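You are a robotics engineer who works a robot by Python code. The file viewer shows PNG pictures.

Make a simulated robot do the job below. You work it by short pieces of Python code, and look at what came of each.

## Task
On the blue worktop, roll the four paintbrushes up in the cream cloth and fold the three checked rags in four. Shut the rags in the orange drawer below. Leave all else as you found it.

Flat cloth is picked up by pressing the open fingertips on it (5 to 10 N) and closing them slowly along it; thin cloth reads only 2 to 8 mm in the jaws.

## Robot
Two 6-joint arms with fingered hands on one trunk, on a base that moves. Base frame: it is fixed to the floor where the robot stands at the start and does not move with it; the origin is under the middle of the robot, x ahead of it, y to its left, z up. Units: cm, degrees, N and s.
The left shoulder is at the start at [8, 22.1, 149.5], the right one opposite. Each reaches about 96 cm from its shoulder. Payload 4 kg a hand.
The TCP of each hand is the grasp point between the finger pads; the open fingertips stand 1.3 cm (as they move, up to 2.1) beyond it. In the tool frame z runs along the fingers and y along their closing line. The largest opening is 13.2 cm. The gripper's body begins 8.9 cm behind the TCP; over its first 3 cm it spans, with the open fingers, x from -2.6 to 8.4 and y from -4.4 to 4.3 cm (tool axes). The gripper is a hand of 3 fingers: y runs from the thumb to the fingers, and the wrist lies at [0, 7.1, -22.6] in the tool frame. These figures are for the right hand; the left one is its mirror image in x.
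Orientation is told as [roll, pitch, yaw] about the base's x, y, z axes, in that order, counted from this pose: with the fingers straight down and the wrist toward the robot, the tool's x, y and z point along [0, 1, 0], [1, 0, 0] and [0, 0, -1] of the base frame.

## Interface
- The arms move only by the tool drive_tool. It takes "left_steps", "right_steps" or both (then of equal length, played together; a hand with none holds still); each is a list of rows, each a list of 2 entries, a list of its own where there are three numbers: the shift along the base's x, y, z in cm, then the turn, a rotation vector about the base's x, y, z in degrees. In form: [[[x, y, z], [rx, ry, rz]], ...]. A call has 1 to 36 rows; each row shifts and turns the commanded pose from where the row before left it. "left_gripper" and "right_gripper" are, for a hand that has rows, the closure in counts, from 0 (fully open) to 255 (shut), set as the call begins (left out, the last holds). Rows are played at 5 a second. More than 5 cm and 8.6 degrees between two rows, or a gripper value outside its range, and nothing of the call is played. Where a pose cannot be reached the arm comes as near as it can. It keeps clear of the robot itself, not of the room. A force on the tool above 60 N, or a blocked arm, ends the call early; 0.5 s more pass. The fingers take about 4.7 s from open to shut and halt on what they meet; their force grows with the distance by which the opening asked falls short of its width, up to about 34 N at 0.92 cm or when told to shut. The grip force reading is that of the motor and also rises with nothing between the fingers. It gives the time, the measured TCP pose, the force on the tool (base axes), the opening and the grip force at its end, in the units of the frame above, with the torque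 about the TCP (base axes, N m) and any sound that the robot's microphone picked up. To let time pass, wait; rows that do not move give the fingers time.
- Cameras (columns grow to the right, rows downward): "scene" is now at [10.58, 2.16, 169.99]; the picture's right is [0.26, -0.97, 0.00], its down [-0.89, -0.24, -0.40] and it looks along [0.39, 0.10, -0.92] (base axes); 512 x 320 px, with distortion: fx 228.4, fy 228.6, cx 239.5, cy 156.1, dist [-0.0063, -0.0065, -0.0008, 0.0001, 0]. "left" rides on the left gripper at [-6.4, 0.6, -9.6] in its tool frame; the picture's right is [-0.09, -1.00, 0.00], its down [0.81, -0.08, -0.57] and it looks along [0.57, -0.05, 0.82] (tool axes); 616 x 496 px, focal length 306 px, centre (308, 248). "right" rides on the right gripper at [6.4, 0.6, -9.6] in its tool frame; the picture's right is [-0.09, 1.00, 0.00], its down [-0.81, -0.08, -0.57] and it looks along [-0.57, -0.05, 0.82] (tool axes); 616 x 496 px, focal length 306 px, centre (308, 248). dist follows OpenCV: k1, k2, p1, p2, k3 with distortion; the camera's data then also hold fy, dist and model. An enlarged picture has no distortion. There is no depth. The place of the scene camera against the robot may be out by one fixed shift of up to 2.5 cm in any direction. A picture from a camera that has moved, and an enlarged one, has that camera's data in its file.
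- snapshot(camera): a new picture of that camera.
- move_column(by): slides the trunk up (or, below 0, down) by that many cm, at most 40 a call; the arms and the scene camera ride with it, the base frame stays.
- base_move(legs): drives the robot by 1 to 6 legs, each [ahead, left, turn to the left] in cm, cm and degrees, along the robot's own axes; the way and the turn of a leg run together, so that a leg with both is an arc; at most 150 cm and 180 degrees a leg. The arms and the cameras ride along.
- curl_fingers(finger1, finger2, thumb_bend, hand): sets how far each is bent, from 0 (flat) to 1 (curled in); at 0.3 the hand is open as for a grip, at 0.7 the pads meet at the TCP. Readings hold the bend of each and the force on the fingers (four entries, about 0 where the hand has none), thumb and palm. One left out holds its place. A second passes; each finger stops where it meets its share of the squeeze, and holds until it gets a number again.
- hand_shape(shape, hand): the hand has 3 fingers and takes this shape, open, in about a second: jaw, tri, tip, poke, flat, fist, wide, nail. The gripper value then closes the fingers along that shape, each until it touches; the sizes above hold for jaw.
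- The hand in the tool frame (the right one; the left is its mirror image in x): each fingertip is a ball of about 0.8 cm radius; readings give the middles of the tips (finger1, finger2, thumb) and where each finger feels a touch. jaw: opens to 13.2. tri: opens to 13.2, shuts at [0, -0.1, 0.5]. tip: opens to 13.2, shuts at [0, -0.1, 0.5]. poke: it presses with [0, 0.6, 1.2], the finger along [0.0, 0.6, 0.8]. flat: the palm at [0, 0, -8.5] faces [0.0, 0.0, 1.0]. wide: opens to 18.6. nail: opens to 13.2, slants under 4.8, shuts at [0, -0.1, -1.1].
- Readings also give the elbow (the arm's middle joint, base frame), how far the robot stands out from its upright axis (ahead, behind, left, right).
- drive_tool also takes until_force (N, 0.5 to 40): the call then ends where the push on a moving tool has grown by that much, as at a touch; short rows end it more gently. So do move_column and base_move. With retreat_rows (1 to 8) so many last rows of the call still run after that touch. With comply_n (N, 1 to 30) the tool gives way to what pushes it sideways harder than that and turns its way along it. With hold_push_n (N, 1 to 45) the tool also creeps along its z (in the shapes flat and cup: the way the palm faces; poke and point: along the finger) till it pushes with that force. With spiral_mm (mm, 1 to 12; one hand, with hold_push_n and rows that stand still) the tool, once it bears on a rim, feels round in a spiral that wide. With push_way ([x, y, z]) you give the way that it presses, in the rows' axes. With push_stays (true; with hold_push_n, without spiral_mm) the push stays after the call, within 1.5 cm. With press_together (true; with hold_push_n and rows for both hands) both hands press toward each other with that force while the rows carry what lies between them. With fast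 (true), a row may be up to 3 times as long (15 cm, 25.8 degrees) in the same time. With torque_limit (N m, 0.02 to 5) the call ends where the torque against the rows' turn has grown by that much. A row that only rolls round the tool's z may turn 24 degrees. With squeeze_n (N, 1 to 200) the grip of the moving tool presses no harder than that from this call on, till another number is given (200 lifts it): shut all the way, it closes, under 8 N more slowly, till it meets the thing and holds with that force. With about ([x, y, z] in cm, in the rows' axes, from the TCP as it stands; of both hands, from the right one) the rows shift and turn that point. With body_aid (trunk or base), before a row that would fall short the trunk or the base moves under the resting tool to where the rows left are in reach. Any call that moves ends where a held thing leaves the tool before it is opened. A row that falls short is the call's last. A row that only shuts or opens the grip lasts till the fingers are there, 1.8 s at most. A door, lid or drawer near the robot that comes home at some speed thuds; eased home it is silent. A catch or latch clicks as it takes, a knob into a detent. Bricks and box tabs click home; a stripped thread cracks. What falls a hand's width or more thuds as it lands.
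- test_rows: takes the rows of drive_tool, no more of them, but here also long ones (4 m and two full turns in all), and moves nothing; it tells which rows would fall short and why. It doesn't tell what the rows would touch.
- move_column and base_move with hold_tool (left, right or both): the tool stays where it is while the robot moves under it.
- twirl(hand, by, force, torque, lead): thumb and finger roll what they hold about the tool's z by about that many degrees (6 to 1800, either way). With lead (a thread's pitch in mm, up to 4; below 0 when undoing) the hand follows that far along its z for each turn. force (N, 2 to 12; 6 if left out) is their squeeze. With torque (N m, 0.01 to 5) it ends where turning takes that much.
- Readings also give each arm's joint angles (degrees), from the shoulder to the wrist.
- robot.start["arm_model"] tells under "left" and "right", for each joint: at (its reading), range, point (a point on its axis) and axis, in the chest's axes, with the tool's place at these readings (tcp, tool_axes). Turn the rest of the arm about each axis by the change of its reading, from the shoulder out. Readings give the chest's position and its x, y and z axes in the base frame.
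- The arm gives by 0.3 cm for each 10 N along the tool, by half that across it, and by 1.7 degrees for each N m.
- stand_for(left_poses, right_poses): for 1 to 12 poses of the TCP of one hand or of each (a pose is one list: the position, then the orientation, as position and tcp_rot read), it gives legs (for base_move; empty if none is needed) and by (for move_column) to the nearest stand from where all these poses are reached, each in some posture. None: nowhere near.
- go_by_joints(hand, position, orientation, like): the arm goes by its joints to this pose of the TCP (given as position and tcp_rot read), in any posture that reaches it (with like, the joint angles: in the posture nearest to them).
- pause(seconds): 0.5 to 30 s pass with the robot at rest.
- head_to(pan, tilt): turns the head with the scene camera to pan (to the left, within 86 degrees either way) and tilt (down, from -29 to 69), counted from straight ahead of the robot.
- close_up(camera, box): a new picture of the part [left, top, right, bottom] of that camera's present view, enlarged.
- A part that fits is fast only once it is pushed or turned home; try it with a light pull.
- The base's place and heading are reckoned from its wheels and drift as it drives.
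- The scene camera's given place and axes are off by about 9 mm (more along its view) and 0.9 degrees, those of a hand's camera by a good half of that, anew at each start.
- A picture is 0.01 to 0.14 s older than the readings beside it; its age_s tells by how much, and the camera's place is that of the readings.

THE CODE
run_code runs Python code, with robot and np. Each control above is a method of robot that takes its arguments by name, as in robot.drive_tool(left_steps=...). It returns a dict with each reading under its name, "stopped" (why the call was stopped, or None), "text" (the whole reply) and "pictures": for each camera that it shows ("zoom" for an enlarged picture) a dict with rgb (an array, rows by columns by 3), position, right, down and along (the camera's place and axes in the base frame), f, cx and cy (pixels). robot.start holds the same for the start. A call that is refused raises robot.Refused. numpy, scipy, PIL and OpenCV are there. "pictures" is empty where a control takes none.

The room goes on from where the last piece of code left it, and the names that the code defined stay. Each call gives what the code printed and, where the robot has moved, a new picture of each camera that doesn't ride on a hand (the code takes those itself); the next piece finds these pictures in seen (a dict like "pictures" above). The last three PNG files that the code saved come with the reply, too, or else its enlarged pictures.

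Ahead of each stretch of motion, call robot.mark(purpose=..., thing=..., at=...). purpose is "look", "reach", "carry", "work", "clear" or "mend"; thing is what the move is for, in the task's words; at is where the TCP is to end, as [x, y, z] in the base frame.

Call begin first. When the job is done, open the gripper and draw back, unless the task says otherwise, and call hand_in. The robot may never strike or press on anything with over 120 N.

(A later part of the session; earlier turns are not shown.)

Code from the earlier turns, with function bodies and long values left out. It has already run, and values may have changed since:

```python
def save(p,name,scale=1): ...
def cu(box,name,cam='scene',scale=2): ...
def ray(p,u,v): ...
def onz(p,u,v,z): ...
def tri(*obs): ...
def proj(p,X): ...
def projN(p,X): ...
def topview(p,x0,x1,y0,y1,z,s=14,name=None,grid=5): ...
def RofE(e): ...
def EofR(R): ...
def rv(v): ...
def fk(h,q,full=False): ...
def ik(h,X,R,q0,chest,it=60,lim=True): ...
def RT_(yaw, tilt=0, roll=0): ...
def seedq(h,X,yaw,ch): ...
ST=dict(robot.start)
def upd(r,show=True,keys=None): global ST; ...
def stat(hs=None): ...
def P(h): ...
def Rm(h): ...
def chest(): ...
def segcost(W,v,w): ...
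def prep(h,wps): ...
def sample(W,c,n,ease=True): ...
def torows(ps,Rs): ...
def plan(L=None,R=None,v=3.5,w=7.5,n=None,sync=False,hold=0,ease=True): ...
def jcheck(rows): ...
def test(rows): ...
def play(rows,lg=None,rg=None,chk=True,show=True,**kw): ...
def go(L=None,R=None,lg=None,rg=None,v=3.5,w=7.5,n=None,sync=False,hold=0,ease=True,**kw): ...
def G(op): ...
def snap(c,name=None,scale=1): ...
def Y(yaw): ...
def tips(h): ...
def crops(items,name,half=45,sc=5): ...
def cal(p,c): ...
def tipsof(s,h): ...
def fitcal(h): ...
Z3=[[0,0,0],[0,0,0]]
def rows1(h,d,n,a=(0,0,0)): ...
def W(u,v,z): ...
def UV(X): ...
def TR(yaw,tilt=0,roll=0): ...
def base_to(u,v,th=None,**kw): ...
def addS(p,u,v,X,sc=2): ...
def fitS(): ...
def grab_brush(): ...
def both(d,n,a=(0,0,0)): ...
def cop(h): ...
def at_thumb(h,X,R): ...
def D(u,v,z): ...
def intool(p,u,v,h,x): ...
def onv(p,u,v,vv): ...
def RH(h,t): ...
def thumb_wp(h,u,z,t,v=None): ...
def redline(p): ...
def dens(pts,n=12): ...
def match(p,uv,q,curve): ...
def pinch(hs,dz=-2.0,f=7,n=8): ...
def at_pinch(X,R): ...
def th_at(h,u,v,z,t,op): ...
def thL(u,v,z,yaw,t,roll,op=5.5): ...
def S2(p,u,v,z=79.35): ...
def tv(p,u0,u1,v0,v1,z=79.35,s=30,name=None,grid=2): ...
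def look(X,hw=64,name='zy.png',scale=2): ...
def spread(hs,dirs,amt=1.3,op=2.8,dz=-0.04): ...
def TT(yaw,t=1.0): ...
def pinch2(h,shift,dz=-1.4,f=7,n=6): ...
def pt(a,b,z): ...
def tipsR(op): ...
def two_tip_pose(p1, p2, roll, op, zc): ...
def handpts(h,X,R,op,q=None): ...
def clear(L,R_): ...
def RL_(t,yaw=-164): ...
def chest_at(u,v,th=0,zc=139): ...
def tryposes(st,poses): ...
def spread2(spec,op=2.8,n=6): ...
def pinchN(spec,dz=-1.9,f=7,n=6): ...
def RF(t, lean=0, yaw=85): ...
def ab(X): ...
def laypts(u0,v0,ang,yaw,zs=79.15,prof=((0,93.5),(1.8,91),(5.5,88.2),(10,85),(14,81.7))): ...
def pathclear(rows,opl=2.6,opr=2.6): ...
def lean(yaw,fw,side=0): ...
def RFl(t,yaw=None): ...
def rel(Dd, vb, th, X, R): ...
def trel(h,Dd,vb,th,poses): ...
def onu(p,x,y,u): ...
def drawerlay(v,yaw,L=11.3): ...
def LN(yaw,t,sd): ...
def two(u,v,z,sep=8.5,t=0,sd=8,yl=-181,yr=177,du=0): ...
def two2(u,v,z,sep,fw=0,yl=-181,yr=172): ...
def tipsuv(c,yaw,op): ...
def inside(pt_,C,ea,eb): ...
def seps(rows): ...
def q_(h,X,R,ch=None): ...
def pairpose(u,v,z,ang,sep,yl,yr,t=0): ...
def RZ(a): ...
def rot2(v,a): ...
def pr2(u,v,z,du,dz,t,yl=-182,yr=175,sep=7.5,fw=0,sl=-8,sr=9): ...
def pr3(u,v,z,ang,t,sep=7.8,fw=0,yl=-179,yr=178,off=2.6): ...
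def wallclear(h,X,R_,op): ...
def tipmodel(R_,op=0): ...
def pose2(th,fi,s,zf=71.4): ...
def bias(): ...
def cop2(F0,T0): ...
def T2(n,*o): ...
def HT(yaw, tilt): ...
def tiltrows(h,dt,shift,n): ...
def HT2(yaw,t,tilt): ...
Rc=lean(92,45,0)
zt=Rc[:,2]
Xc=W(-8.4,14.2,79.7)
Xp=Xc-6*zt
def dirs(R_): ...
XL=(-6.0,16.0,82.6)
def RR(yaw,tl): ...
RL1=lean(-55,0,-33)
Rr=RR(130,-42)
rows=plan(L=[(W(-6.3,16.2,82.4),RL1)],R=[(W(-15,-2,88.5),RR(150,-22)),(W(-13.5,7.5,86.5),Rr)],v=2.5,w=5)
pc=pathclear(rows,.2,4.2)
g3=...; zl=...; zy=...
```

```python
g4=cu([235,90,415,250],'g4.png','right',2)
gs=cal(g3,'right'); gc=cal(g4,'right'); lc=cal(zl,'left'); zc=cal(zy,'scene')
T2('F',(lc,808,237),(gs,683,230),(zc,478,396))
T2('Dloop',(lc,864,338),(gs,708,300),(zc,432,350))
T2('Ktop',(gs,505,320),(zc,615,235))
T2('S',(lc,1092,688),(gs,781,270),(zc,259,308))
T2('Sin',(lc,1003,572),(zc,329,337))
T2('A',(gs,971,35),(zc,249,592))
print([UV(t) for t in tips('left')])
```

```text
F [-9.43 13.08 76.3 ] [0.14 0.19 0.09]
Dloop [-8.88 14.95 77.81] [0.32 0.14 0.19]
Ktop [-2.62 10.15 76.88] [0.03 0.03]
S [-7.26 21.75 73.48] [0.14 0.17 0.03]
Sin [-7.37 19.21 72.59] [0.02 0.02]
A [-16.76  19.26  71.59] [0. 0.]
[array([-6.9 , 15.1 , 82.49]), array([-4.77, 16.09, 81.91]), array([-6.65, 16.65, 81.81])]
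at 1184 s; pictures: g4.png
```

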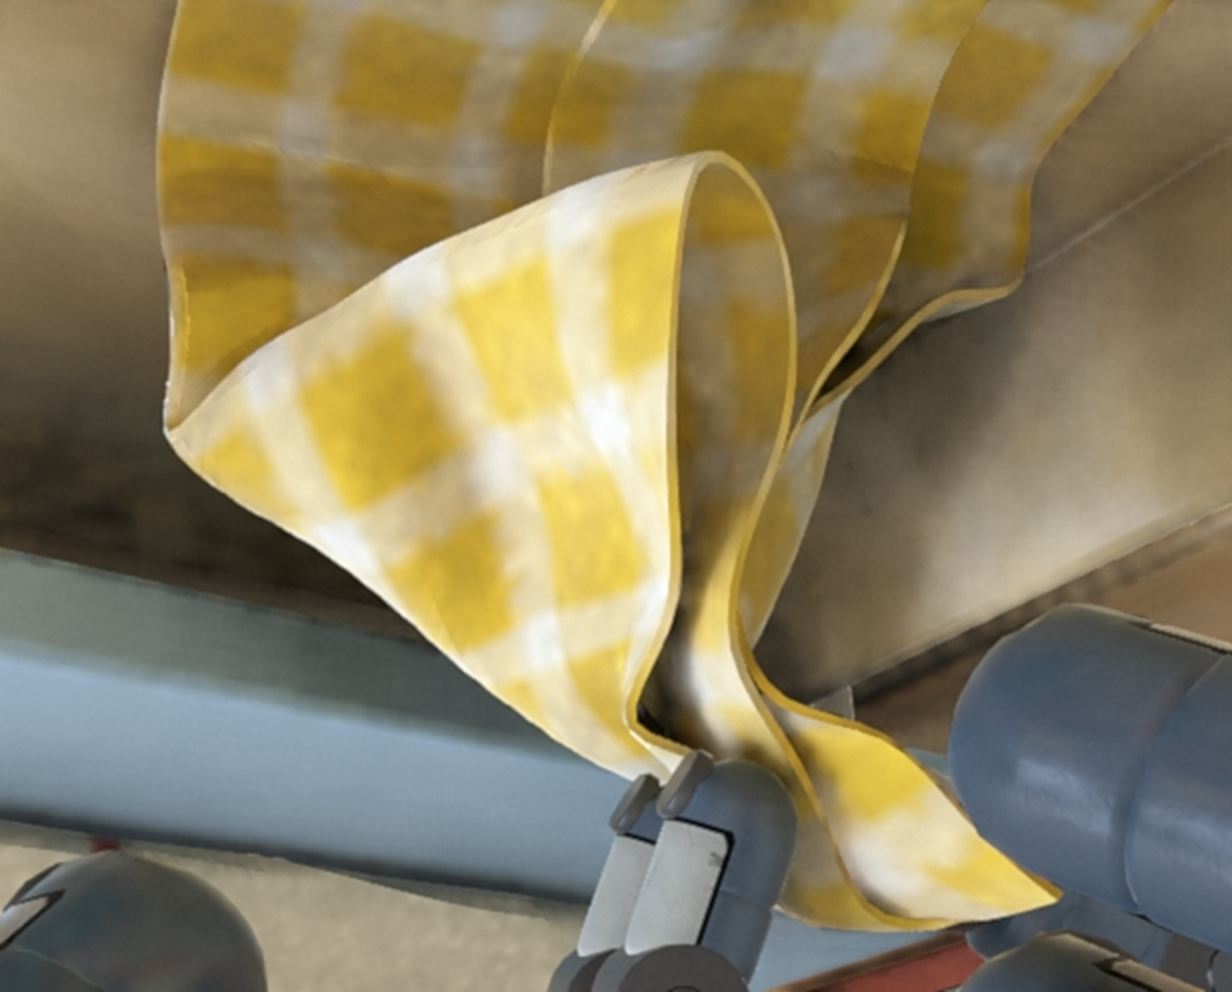

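```python
def curve3(pa,A,pb,Bc):
    Bc=np.array(Bc,float); t=np.linspace(0,len(Bc)-1,120); Bi=np.c_[np.interp(t,range(len(Bc)),Bc[:,0]),np.interp(t,range(len(Bc)),Bc[:,1])]
    out=[]
    for a in A:
        rs=[tri((pa,a[0]/2,a[1]/2),(pb,b[0]/2,b[1]/2)) for b in Bi]; i=int(np.argmin([r[1][0] for r in rs]))
        out.append(UV(rs[i][0])); print(a,Bi[i].round(0),UV(rs[i][0]),round(rs[i][1][0],2))
    return np.array(out)
Cz=[(480,396),(482,372),(477,345),(468,312),(467,280),(469,245)]
Dz=[(478,396),(445,378),(432,350),(440,325),(452,303),(445,275)]
Cl=[(808,237),(765,255),(728,290),(715,335),(690,360),(645,388)]
Dl=[(808,237),(840,262),(858,305),(864,340),(800,348),(730,346),(697,362)]
print('C scene');Ce=curve3(gc,[(680,250),(672,400),(675,520),(672,600),(630,700)],zc,Cz)
print('C left');Ce2=curve3(gc,[(680,250),(672,400),(675,520),(672,600),(630,700)],lc,Cl)
print('D scene');De=curve3(gc,[(770,200),(792,300),(790,420),(755,520),(735,600),(745,670)],zc,Dz)
print('D left');De2=curve3(gc,[(770,200),(792,300),(790,420),(755,520),(735,600),(745,670)],lc,Dl)
T2('x11',(gc,605,420),(zc,497,325)); T2('x12',(gc,497,468),(zc,520,280)); T2('x21',(gc,535,645),(zc,483,262));print(UV(gc['position']))
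```

```text
C scene
(680, 250) [481. 379.] [-8.95 13.1  76.99] 0.0
(672, 400) [476. 342.] [-8.17 13.51 78.26] 0.0
(675, 520) [468. 311.] [-7.59 13.94 79.33] 0.01
(672, 600) [467. 294.] [-7.31 14.03 80.16] 0.0
(630, 700) [469. 251.] [-6.12 14.32 80.89] 0.0
C left
(680, 250) [781. 248.] [-9.04 13.01 77.07] 0.0
(672, 400) [734. 285.] [-8.4  13.3  78.42] 0.01
(675, 520) [699. 351.] [-7.62 13.9  79.35] 0.0
(672, 600) [666. 375.] [-7.3  14.04 80.15] 0.0
(630, 700) [645. 388.] [-6.96 14.   81.03] 0.36
D scene
(770, 200) [445. 378.] [-8.95 14.46 75.94] 0.07
(792, 300) [446. 379.] [-9.45 14.19 77.52] 0.0
(790, 420) [478. 396.] [-10.56  12.75  79.88] 0.0
(755, 520) [443. 320.] [-8.13 14.65 79.4 ] 0.01
(735, 600) [451. 305.] [-7.91 14.43 80.32] 0.0
(745, 670) [451. 297.] [-7.97 14.4  81.18] 0.0
D left
(770, 200) [864. 339.] [-8.85 14.68 75.76] 0.0
(792, 300) [840. 262.] [-9.61 14.02 77.66] 0.0
(790, 420) [814. 346.] [-8.67 14.8  78.39] 0.0
(755, 520) [755. 347.] [-8.29 14.49 79.5 ] 0.01
(735, 600) [709. 356.] [-7.96 14.37 80.35] 0.0
(745, 670) [697. 362.] [-7.96 14.51 81.11] 0.07
x11 [-7.48 13.03 78.31] [0.07 0.07]
x12 [-5.68 12.79 78.13] [0.13 0.13]
x21 [-5.83 13.62 80.12] [0.34 0.34]
[-21.99   0.36  88.91]
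at 1184 s; pictures: none, as the robot has not moved
```

```python
Liz=[(329,337),(350,340),(385,330),(420,313),(445,305)]
Loz=[(259,308),(290,310),(325,308),(360,297),(400,298),(440,290)]
print('inner');Li=curve3(gc,[(905,230),(880,300),(830,370),(800,430)],zc,Liz)
print('outer');Lo=curve3(gc,[(1020,280),(940,300),(890,350),(840,400),(810,430)],zc,Loz)
print('inner L');curve3(gc,[(905,230),(880,300),(830,370),(800,430)],lc,[(1003,572),(990,535),(940,500),(880,465)])
print('outer L');curve3(gc,[(1020,280),(940,300),(890,350),(840,400),(810,430)],lc,[(1092,688),(1050,660),(1000,610),(920,570),(830,545)])
zy2=look(W(-7,15,79),20,'zy.png'); zl2=cu([250,110,450,290],'zl.png','left',2)
```

```text
inner
(905, 230) [349. 340.] [-7.89 18.2  74.36] 0.0
(880, 300) [369. 335.] [-7.99 17.4  75.69] 0.01
(830, 370) [394. 326.] [-7.85 16.51 76.84] 0.01
(800, 430) [410. 318.] [-7.77 15.93 77.77] 0.0
outer
(1020, 280) [269. 309.] [-7.3  21.34 73.72] 0.0
(940, 300) [314. 309.] [-7.14 19.71 74.47] 0.01
(890, 350) [342. 303.] [-7.03 18.67 75.49] 0.01
(840, 400) [369. 297.] [-6.94 17.66 76.46] 0.01
(810, 430) [390. 298.] [-7.04 16.9  77.15] 0.01
inner L
(905, 230) [973. 523.] [-7.93 18.15 74.4 ] 0.0
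(880, 300) [934. 497.] [-7.99 17.41 75.68] 0.0
(830, 370) [880. 465.] [-7.88 16.51 76.84] 0.04
(800, 430) [880. 465.] [-7.77 16.4  77.48] 0.33
outer L
(1020, 280) [1069.  673.] [-7.3  21.34 73.73] 0.01
(940, 300) [996. 608.] [-7.27 19.54 74.6 ] 0.01
(890, 350) [942. 581.] [-7.11 18.57 75.56] 0.01
(840, 400) [887. 561.] [-6.87 17.74 76.41] 0.0
(810, 430) [854. 552.] [-6.69 17.29 76.87] 0.01
at 1184 s; pictures: zy.png, zl.png
```

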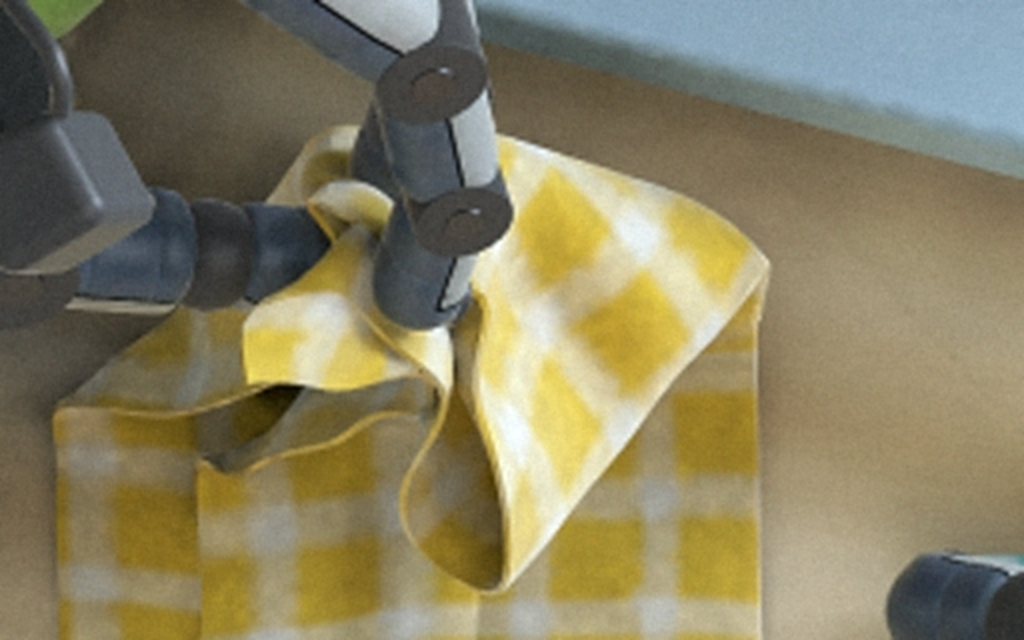

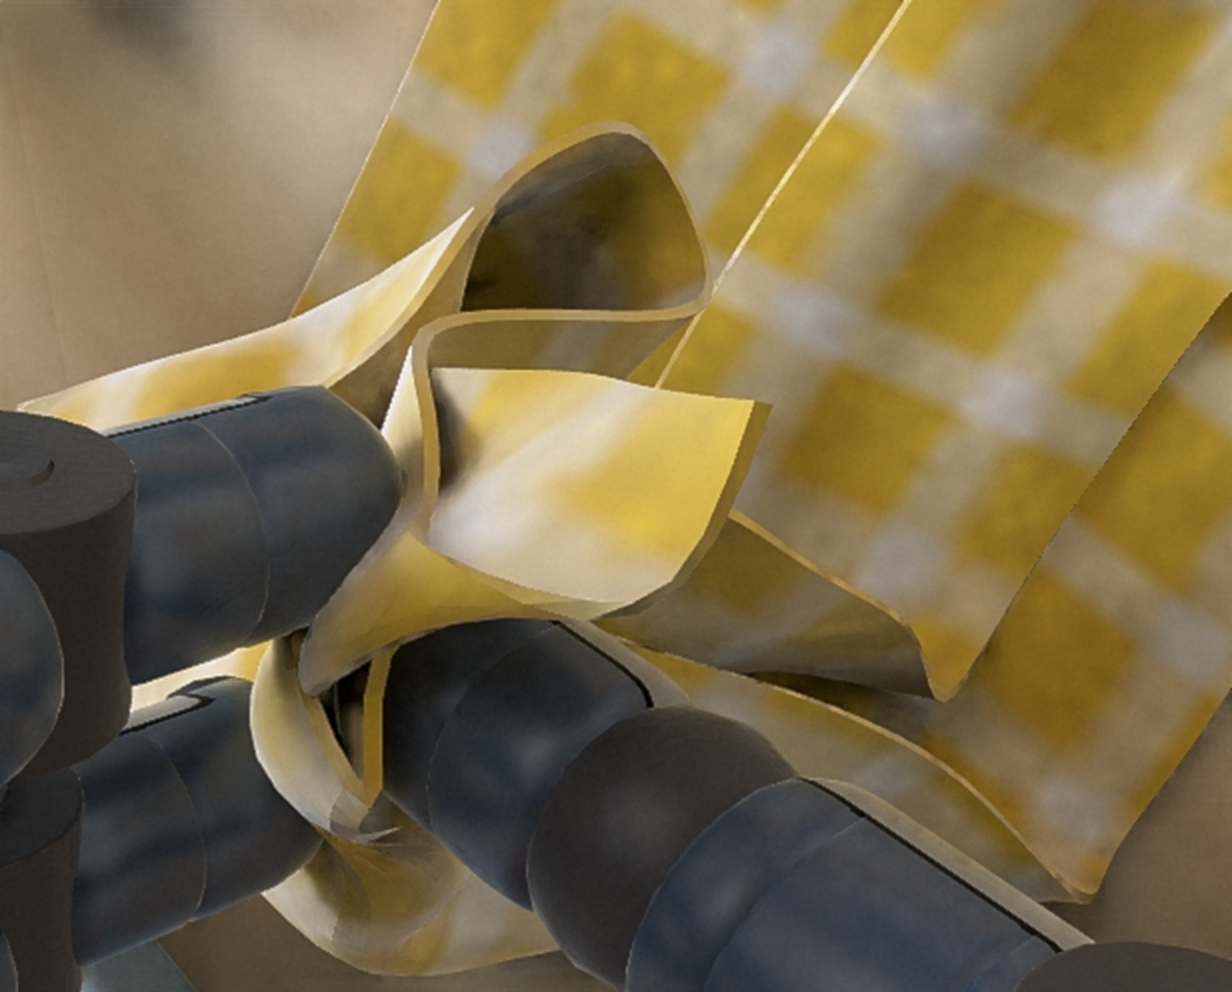

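```python
for XL,o in (((-10,14.8,82),(-80,-22,-15)),((-10,14.8,82),(-75,-22,-25)),((-10,14.8,82),(-70,-25,-25)),((-10,14.8,82),(-85,-30,-25)),((-10,14.8,82),(-75,-30,-35))):
    R_=lean(*o); print(o,q_('left',XL,R_),dirs(R_))
    for yaw in (105,115,125):
        Rr=RR(yaw,-45); Xr=W(-12.3,12.6,79)
        rows=plan(L=[(W(*XL),R_)],R=[(Xr-4*Rr[:,2],Rr),(Xr,Rr)])
        r=robot.test_rows(left_steps=rows['left'],right_steps=rows['right'])
        print('   ',yaw,np.round(min(pathclear(rows,.2,3.6)),1),wallclear('right',Xr,Rr,3.6)[1:4:2],r['text'][:140].replace('\n',' '))
```

```text
(-80, -22, -15) (array([ -12.,   13.,    0.,   69.,  -20., -113.,  -77.]), 0.0) [array([ 0.9 ,  0.17, -0.41]), array([ 0.26, -0.95,  0.17]), array([-0.36, -0.26, -0.9 ])]
    105 0.8 ((np.float64(2.6), 21), (np.float64(1.5), 21)) every row is in reach left fingertips at the last pose, as now bent (base frame): [[32.5, 39.5, 82.1], [34.8, 39.4, 81.2], [33.5, 40.9, 81.6
    115 1.1 ((np.float64(2.6), 21), (np.float64(1.5), 21)) every row is in reach left fingertips at the last pose, as now bent (base frame): [[32.5, 39.5, 82.1], [34.8, 39.4, 81.2], [33.5, 40.9, 81.6
    125 1.5 ((np.float64(2.6), 21), (np.float64(1.7), 21)) every row is in reach left fingertips at the last pose, as now bent (base frame): [[32.5, 39.5, 82.1], [34.8, 39.4, 81.2], [33.5, 40.9, 81.6
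(-75, -22, -25) (array([  -6.,   12.,    0.,   68.,  -11., -113.,  -75.]), 0.0) [array([ 0.85,  0.23, -0.46]), array([ 0.39, -0.88,  0.28]), array([-0.34, -0.42, -0.84])]
    105 0.6 ((np.float64(2.6), 21), (np.float64(1.5), 21)) every row is in reach left fingertips at the last pose, as now bent (base frame): [[32.7, 39.4, 82.2], [34.9, 39.5, 81.3], [33.4, 40.8, 81.6
    115 1.0 ((np.float64(2.6), 21), (np.float64(1.5), 21)) every row is in reach left fingertips at the last pose, as now bent (base frame): [[32.7, 39.3, 82.2], [34.9, 39.5, 81.3], [33.4, 40.8, 81.5
    125 1.3 ((np.float64(2.6), 21), (np.float64(1.7), 21)) every row is in reach left fingertips at the last pose, as now bent (base frame): [[32.7, 39.3, 82.2], [34.9, 39.5, 81.3], [33.4, 40.8, 81.5
(-70, -25, -25) (array([  -6.,   16.,    0.,   62.,  -10., -117.,  -71.]), 0.0) [array([ 0.79,  0.31, -0.53]), array([ 0.48, -0.85,  0.22]), array([-0.38, -0.42, -0.82])]
    105 0.6 ((np.float64(2.6), 21), (np.float64(1.5), 21)) left hand would fall short: row 6 (row 6: joint 5 at its end (1 is at the shoulder); short by 0.5 cm and 3.0 degrees; the last pose is in re
    115 0.9 ((np.float64(2.6), 21), (np.float64(1.5), 21)) left hand would fall short: row 5 (row 5: joint 5 at its end (1 is at the shoulder); short by 0.4 cm and 2.0 degrees; the last pose is in re
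    125 1.3 ((np.float64(2.6), 21), (np.float64(1.7), 21)) left hand would fall short: row 5 (row 5: joint 5 at its end (1 is at the shoulder); short by 0.4 cm and 2.0 degrees; the last pose is in re
(-85, -30, -25) (array([  -6.,   16.,    0.,   61.,  -12., -112.,  -84.]), 0.0) [array([ 0.84,  0.08, -0.53]), array([ 0.29, -0.9 ,  0.32]), array([-0.45, -0.42, -0.78])]
    105 0.7 ((np.float64(2.6), 21), (np.float64(1.5), 21)) every row is in reach left fingertips at the last pose, as now bent (base frame): [[32.6, 39.5, 82.4], [34.7, 39.3, 81.3], [33.5, 40.9, 81.5
    115 1.0 ((np.float64(2.6), 21), (np.float64(1.5), 21)) every row is in reach left fingertips at the last pose, as now bent (base frame): [[32.6, 39.5, 82.4], [34.7, 39.3, 81.3], [33.5, 40.9, 81.5
    125 1.4 ((np.float64(2.6), 21), (np.float64(1.7), 21)) every row is in reach left fingertips at the last pose, as now bent (base frame): [[32.6, 39.5, 82.4], [34.7, 39.3, 81.3], [33.5, 40.9, 81.5
(-75, -30, -35) (array([  -1.,   18.,    0.,   56.,   -3., -114.,  -78.]), 0.0) [array([ 0.76,  0.21, -0.61]), array([ 0.5 , -0.79,  0.35]), array([-0.41, -0.57, -0.71])]
    105 0.6 ((np.float64(2.6), 21), (np.float64(1.5), 21)) every row is in reach left fingertips at the last pose, as now bent (base frame): [[32.8, 39.3, 82.5], [34.8, 39.5, 81.2], [33.3, 40.7, 81.5
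    115 0.9 ((np.float64(2.6), 21), (np.float64(1.5), 21)) every row is in reach left fingertips at the last pose, as now bent (base frame): [[32.8, 39.3, 82.5], [34.8, 39.4, 81.2], [33.3, 40.7, 81.5
    125 1.2 ((np.float64(2.6), 21), (np.float64(1.7), 21)) every row is in reach left fingertips at the last pose, as now bent (base frame): [[32.8, 39.3, 82.5], [34.8, 39.4, 81.2], [33.3, 40.7, 81.5
at 1184 s; pictures: scene
```

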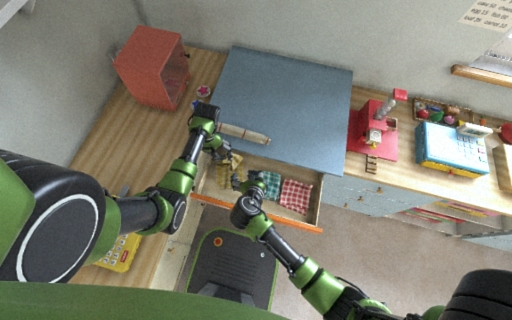

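```python
robot.mark(purpose='mend',thing='yellow rag',at=W(-9.4,15.4,81.8).tolist())
rows=plan(L=[(W(-9.4,15.4,81.8),lean(-81,-22,-15))],R=[(W(-16.5,9.5,85.5),RR(115,-45))],v=1.5,w=4)
pc=pathclear(rows,.2,4.2); print(np.round(pc,1), wallclear('right',W(-16.5,9.5,85.5),RR(115,-45),4.2))
if min(pc)>1.5 and test(rows):
    play(rows,chk=False)
    g4=cu([215,60,435,260],'g4.png','right',2)
    zl=cu([150,60,450,300],'zl.png','left',2)
    zy=look(W(-10,15,78),28,'zy.png')
```

```text
[6.9 6.8 6.7 6.6 6.6 6.5 6.2 6.  5.8 5.8] ('front', (np.float64(7.9), 0), 'panel', (np.float64(7.5), 0), 'left', (np.float64(13.2), 0), 'top', (np.float64(14.6), 10), array([-71.,  -8.,   0.,  89., -57., -90., -22.]))
t1186.7 L p[34.45, 40.8, 81.84] r[-24.6, -10.3, -81.2] F[0.9, -0.5, 0.9] op0.0 gf17.6 ff[0.1, 0.1, 0.0, 0.0, 0.0, 0.0] q[-11, 13, 0, 69, -20, -112, -78]
t1186.7 R p[26.8, 35.61, 85.49] r[-45.3, 0.1, 109.4] F[-1.9, 1.8, 0.7] op4.24 gf0.1 ff[0.0, 0.0, 0.1, 0.1, 0.1, 0.0] q[-72, -8, 0, 90, -57, -91, -22]
  > left joints allow a turn about the tool's z of: [100.0, 0.0]
  > right joints allow a turn about the tool's z of: [210.0, -130.0]
at 1187 s; pictures: scene, g4.png, zl.png, zy.png
```

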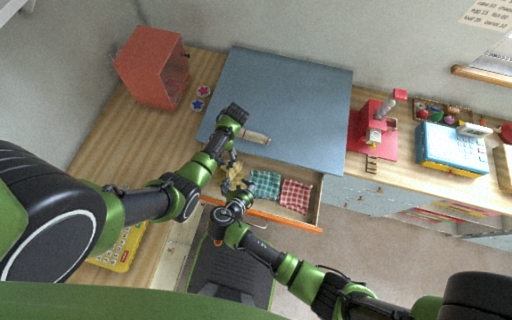

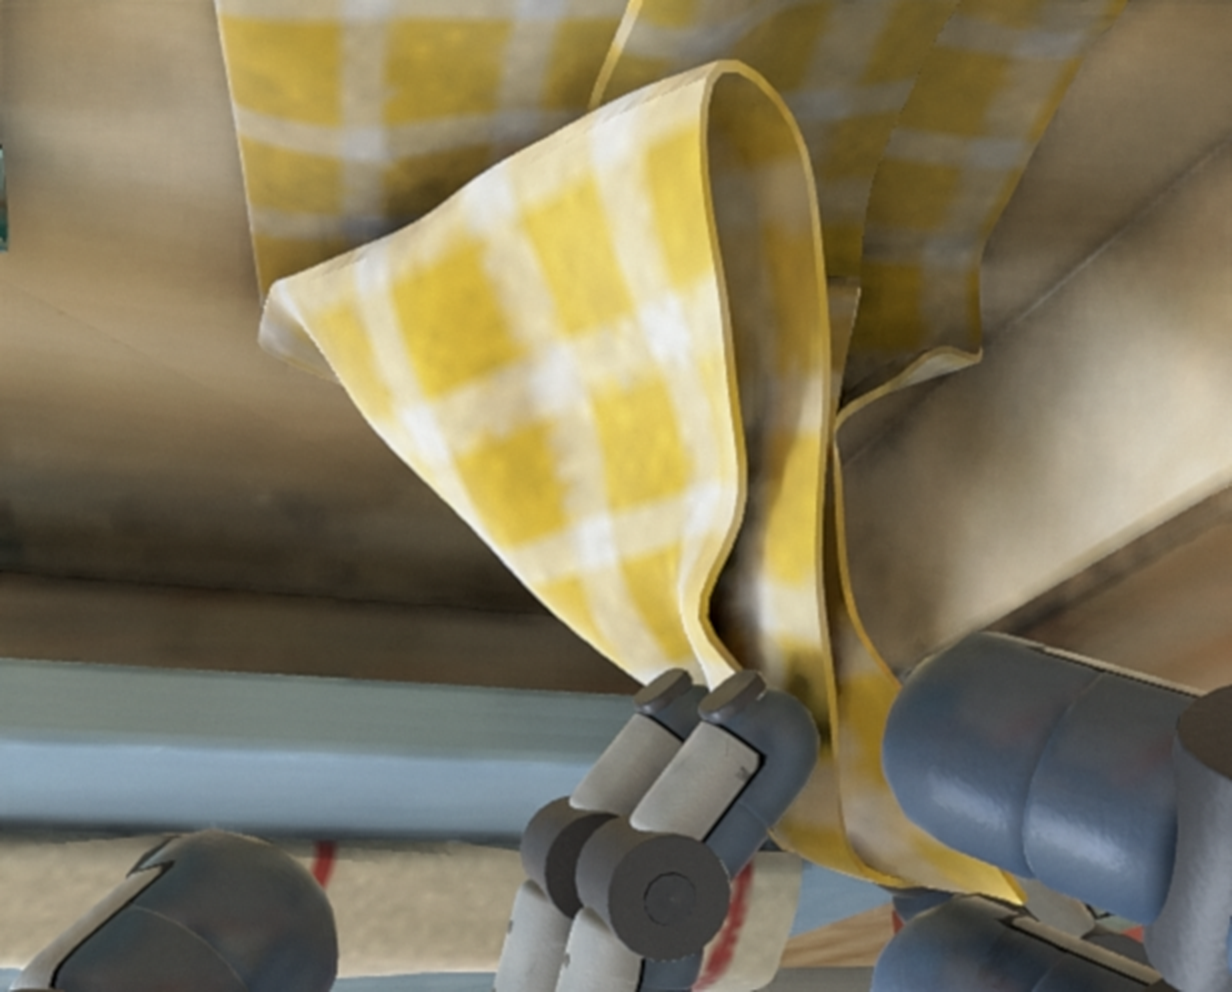

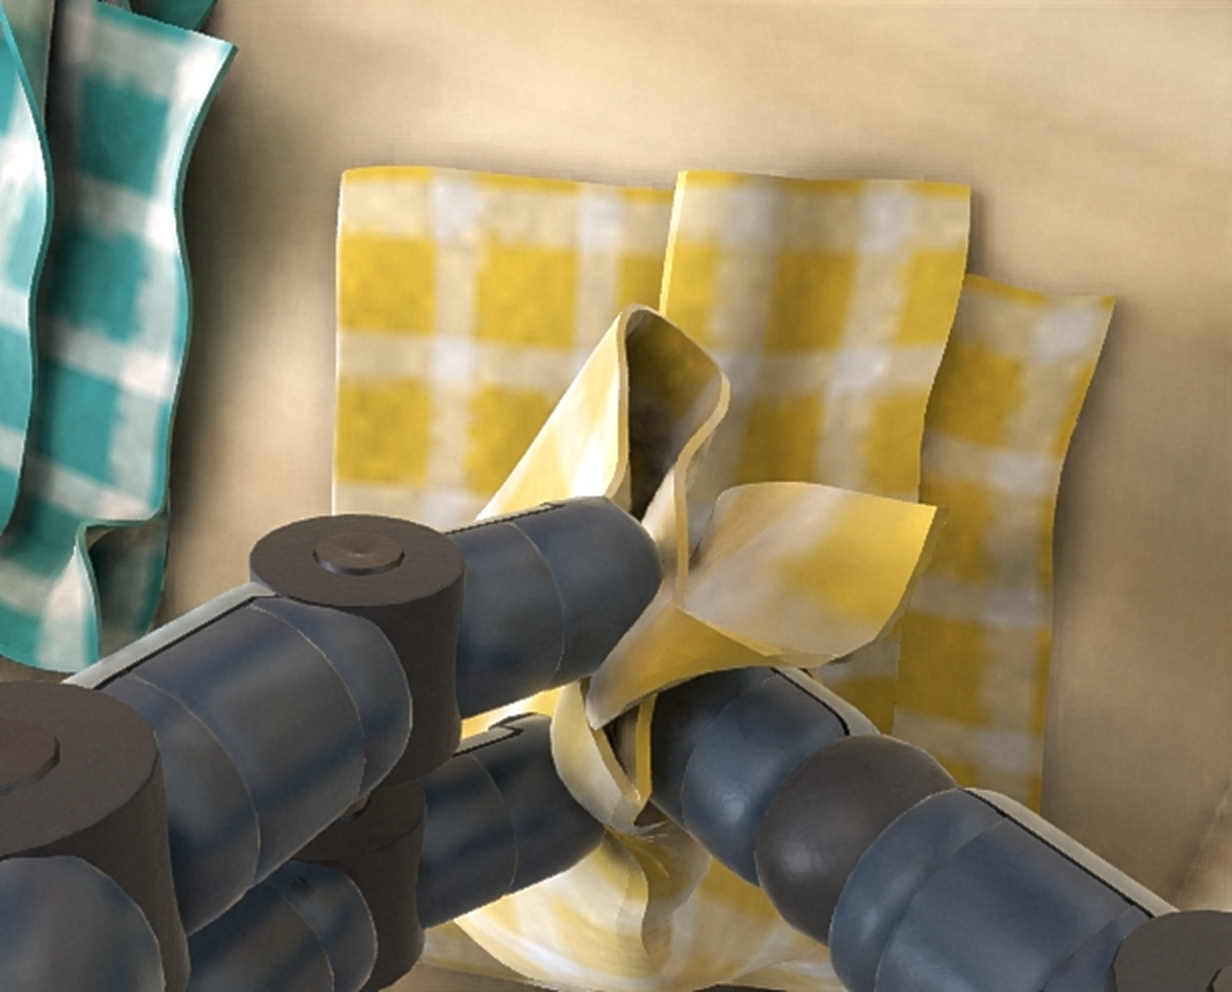

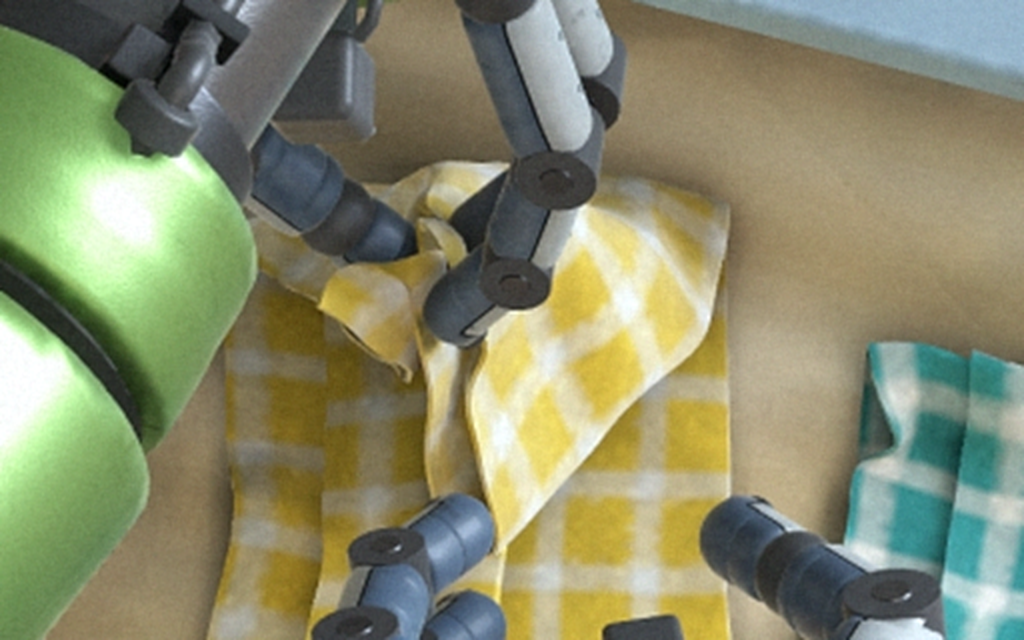

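```python
gc=cal(g4,'right'); lc=cal(zl,'left'); zc=cal(zy,'scene')
T2('F',(gc,728,63),(lc,638,307))
Cz=[(497,552),(488,510),(478,460),(468,410),(473,375),(487,340)]
Dz=[(440,510),(425,455),(427,400),(422,350),(415,310)]
Dl=[(638,307),(680,328),(715,365),(726,395),(700,440),(680,480),(682,560)]
print('C');Ce=curve3(gc,[(705,150),(722,300),(738,440),(738,520),(705,600)],zc,Cz)
print('D');De=curve3(gc,[(790,120),(818,260),(826,400),(822,520),(826,640)],zc,Dz)
print('D l');curve3(gc,[(790,120),(818,260),(826,400),(822,520),(826,640)],lc,Dl)
print('inner left edge');curve3(gc,[(833,470),(843,570),(870,650)],zc,[(322,312),(350,335),(385,365),(408,382),(415,350)])
T2('x11',(gc,668,335),(zc,507,435)); T2('x12',(gc,542,382),(zc,565,370)); T2('x21',(gc,698,510),(zc,500,385)); T2('x22',(gc,592,540),(zc,550,322))
print('E',UV(onz(lc,343/2,172/2,71.9)),'B',UV(onz(lc,970/2,186/2,71.9)),'A',UV(onz(lc,1115/2,297/2,71.9)))
print([UV(t) for t in tips('left')])
```

```text
F [-13.88  12.96  75.2 ] [0.04 0.04]
C
(705, 150) [484. 489.] [-12.19  13.64  74.9 ] 0.0
(722, 300) [475. 444.] [-11.71  13.96  76.56] 0.0
(738, 440) [468. 408.] [-11.43  14.16  78.25] 0.0
(738, 520) [471. 390.] [-11.34  14.11  79.28] 0.0
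(705, 600) [484. 347.] [-10.51  14.02  80.  ] 0.0
D
(790, 120) [432. 482.] [-12.15  14.94  74.18] 0.0
(818, 260) [429. 471.] [-12.59  14.82  76.42] 0.0
(826, 400) [426. 434.] [-12.25  14.95  78.05] 0.0
(822, 520) [427. 397.] [-11.82  15.01  79.4 ] 0.0
(826, 640) [423. 355.] [-11.33  15.21  80.76] 0.0
D l
(790, 120) [716. 412.] [-12.93  14.39  74.88] 0.0
(818, 260) [701. 351.] [-13.4   14.24  77.04] 0.0
(826, 400) [678. 327.] [-13.36  14.17  78.75] 0.0
(822, 520) [644. 310.] [-13.24  14.04  80.14] 0.0
(826, 640) [681. 536.] [-11.32  15.22  80.75] 0.0
inner left edge
(833, 470) [408. 381.] [-11.22  15.67  78.38] 0.0
(843, 570) [411. 370.] [-11.45  15.49  79.86] 0.0
(870, 650) [408. 380.] [-12.11  15.29  81.17] 0.0
x11 [-11.43  13.28  76.98] [0.03 0.03]
x12 [-9.38 12.44 76.6 ] [0.02 0.02]
x21 [-11.04  13.61  79.08] [0.11 0.11]
x22 [-9.12 12.99 78.7 ] [0.14 0.14]
E [-14.72   6.83  71.9 ] B [-17.58  16.55  71.9 ] A [-16.76  19.24  71.9 ]
[array([-10.56,  14.61,  81.89]), array([-8.32, 14.72, 81.  ]), array([-9.72, 16.03, 81.43])]
at 1187 s; pictures: none, as the robot has not moved
```

```python
print('F3');T2('F',(gc,722,62),(zc,497,553));T2('F',(lc,632,308),(zc,497,553))
for z in (74.5,75,75.5): print(z,UV(onz(gc,722/2,62/2,z)),UV(onz(lc,635/2,307/2,z)))
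Q=W(-11.7,13.75,76.3)
for yaw in (100,112):
  for tl in (-26,-32,-38):
    Rr=RR(yaw,tl); Xr=Q-.5*Rr[:,2]
    rows=plan(R=[(Xr-4*Rr[:,2],Rr),(Xr,Rr)])
    r=robot.test_rows(right_steps=rows['right'])
    print(yaw,tl,np.round(min(pathclear(rows,.2,3.8)),1),clear((P('left'),Rm('left'),0.2),(Xr,Rr,.2))[0],wallclear('right',Xr,Rr,3.8)[1:4:2],r['text'][:60].replace('\n',' '))
```

```text
F3
F [-13.74  12.93  75.1 ] [0.08 0.08]
F [-13.79  12.87  75.36] [0.03 0.03]
74.5 [-13.15  13.39  74.5 ] [-13.94  12.74  74.5 ]
75 [-13.68  13.05  75.  ] [-13.88  12.85  75.  ]
75.5 [-14.22  12.71  75.5 ] [-13.81  12.95  75.5 ]
100 -26 -3.5 -0.6 ((np.float64(4.0), 21), (np.float64(3.0), 21)) right hand would fall short: row 4, 5 (row 4: the arm would 
100 -32 -1.3 0.9 ((np.float64(2.8), 21), (np.float64(1.8), 21)) every row is in reach right fingertips at the last pose, as 
100 -38 1.6 1.8 ((np.float64(1.7), 21), (np.float64(0.6), 21)) every row is in reach right fingertips at the last pose, as 
112 -26 -2.7 -0.2 ((np.float64(4.0), 21), (np.float64(3.2), 21)) right hand would fall short: row 4 (row 4: the arm would mee
112 -32 0.1 1.5 ((np.float64(2.8), 21), (np.float64(1.9), 21)) every row is in reach right fingertips at the last pose, as 
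112 -38 2.7 2.2 ((np.float64(1.7), 21), (np.float64(0.7), 21)) every row is in reach right fingertips at the last pose, as
at 1187 s; pictures: scene
```

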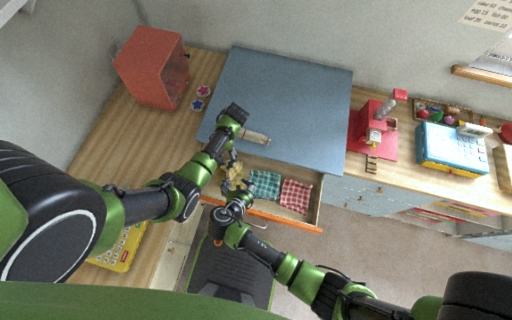

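```python
Rr=RR(112,-36.5); Xr=W(-11.85,13.3,76.15)-.5*Rr[:,2]
robot.mark(purpose='mend',thing='yellow rag',at=Xr.tolist())
rows=plan(R=[(W(-15.3,12.0,79.7),RR(112,-39)),(Xr,Rr)],v=1.6,w=4)
p,R_=P('right'),Rm('right')
for d,a in rows['right']:
    p=p+d;R_=rv(a)@R_; print(UV(p),wallclear('right',p,R_,3.8)[1:4:2],round(float(clear((P('left'),Rm('left'),0.2),(p,R_,3.8))[0]),1))
play(rows,rg=G(3.8),until_force=6)
g4=cu([215,110,435,310],'g4.png','right',2)
zl=cu([150,60,450,300],'zl.png','left',2)
print([UV(t) for t in tips('right')])
```

```text
[-16.53   9.8   84.88] ((np.float64(7.4), 0), (np.float64(7.1), 0)) 5.5
[-16.44  10.36  83.64] ((np.float64(6.5), 0), (np.float64(6.1), 1)) 4.8
[-16.18  10.96  82.28] ((np.float64(5.6), 1), (np.float64(5.1), 1)) 4.1
[-15.81  11.49  81.01] ((np.float64(4.7), 1), (np.float64(4.4), 1)) 3.7
[-15.35  11.95  79.83] ((np.float64(4.1), 1), (np.float64(3.6), 21)) 3.6
[-14.7   12.36  78.73] ((np.float64(3.9), 1), (np.float64(2.6), 21)) 3.6
[-13.7   12.76  77.72] ((np.float64(2.8), 21), (np.float64(1.7), 21)) 3.3
[-12.66  13.06  76.91] ((np.float64(2.1), 21), (np.float64(1.0), 21)) 3.2
[-12.13  13.19  76.55] ((np.float64(1.8), 21), (np.float64(0.8), 21)) 3.0
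t1192.4 R p[31.47, 38.84, 76.58] r[-36.6, 0.0, 106.7] F[-1.9, 1.8, 0.5] op3.79 gf0.0 ff[0.0, 0.0, 0.0, 0.0, 0.0, 0.1] q[-65, 8, 0, 59, -52, -82, -19]
  > right joints allow a turn about the tool's z of: [210.0, -130.0]
[array([-13.76,  15.43,  75.33]), array([-11.99,  16.01,  76.93]), array([-10.91,  10.69,  76.29])]
at 1193 s; pictures: scene, g4.png, zl.png
```

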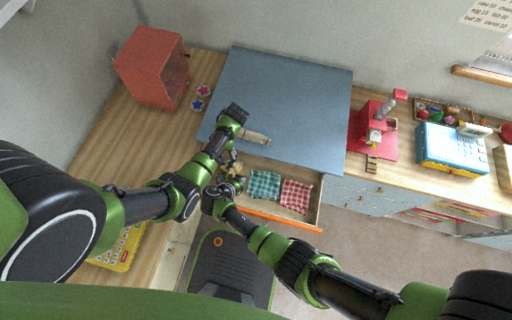

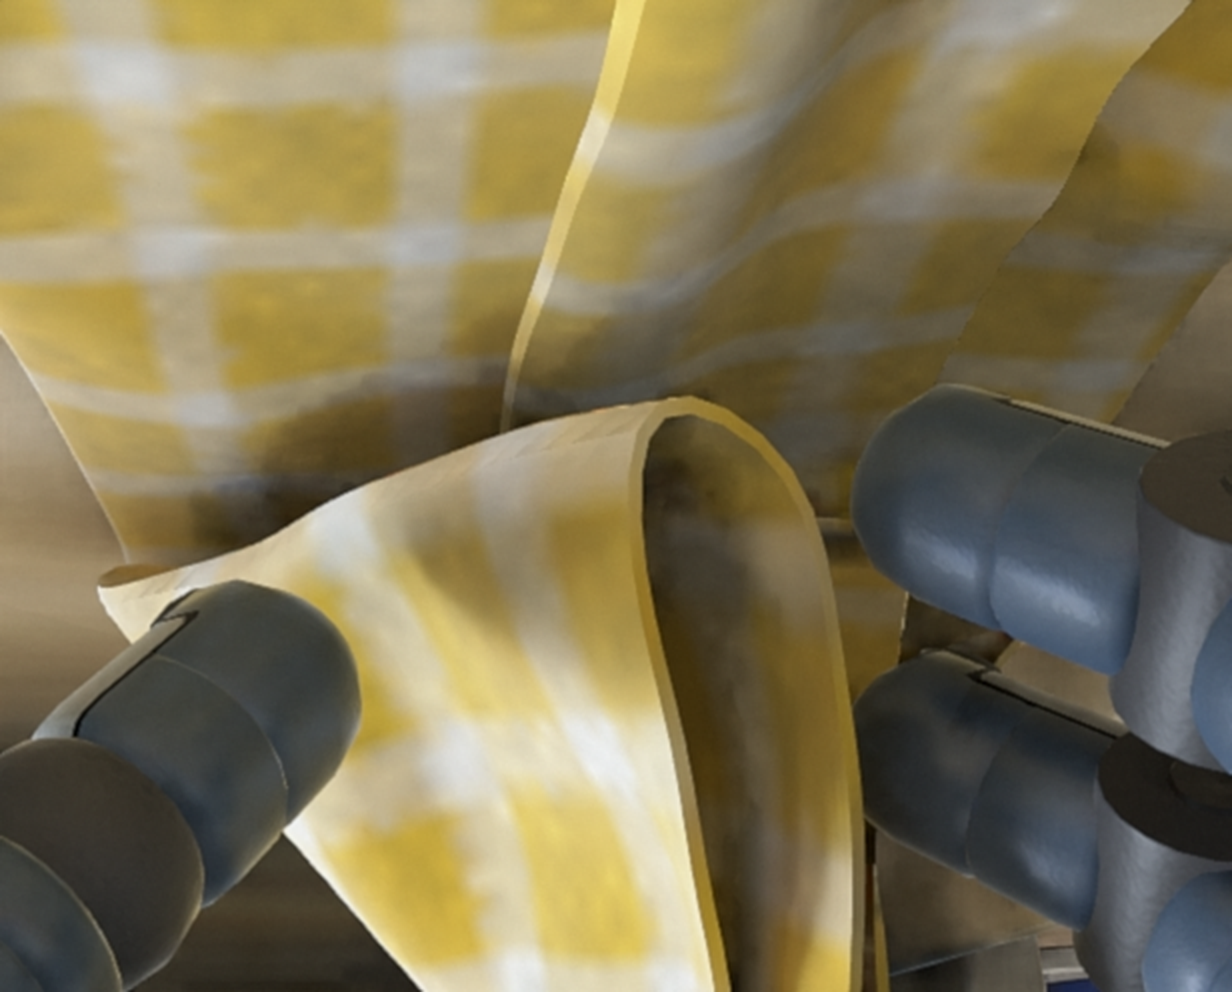

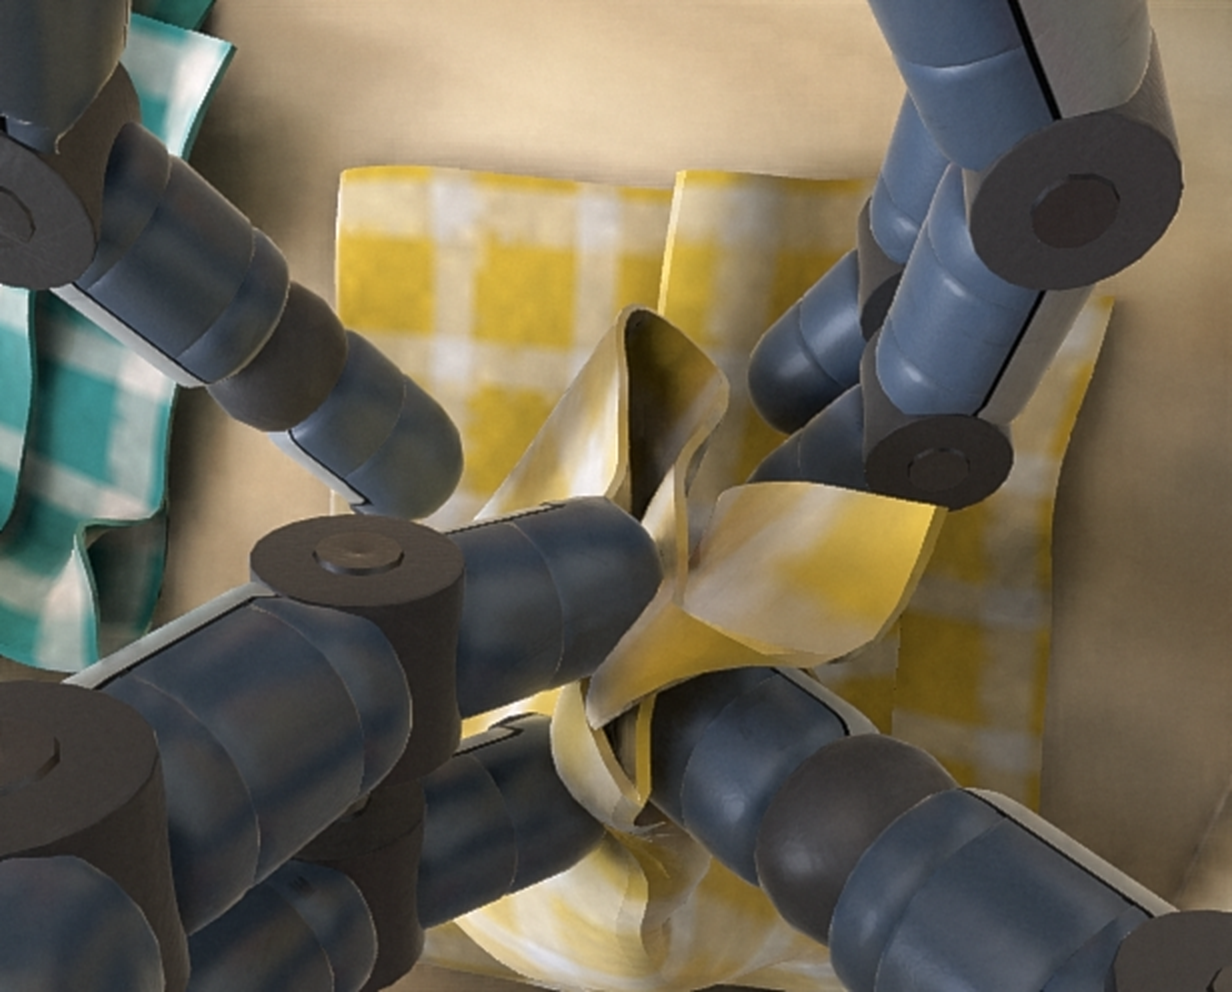

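```python
play({'right':[Z3]*7},rg=255,squeeze_n=7,chk=False,show=False)
play({'right':[Z3]*2},rg=255,squeeze_n=18,chk=False)
g4=cu([215,110,435,310],'g4.png','right',2)
zl=cu([150,60,450,300],'zl.png','left',2)
print([UV(t) for t in tips('right')])
```

```text
> right joints allow a turn about the tool's z of: [210.0, -130.0]
t1196.9 R p[31.54, 38.83, 76.63] r[-36.6, 0.0, 106.7] F[-1.7, 2.4, 2.5] op0.0 gf17.8 ff[0.0, 0.1, 0.1, 0.1, 0.2, 0.1] q[-65, 8, 0, 60, -52, -82, -19]
  > right joints allow a turn about the tool's z of: [210.0, -130.0]
[array([-12.82,  13.35,  75.37]), array([-11.15,  14.21,  76.87]), array([-11.53,  12.55,  76.16])]
at 1197 s; pictures: scene, g4.png, zl.png
```

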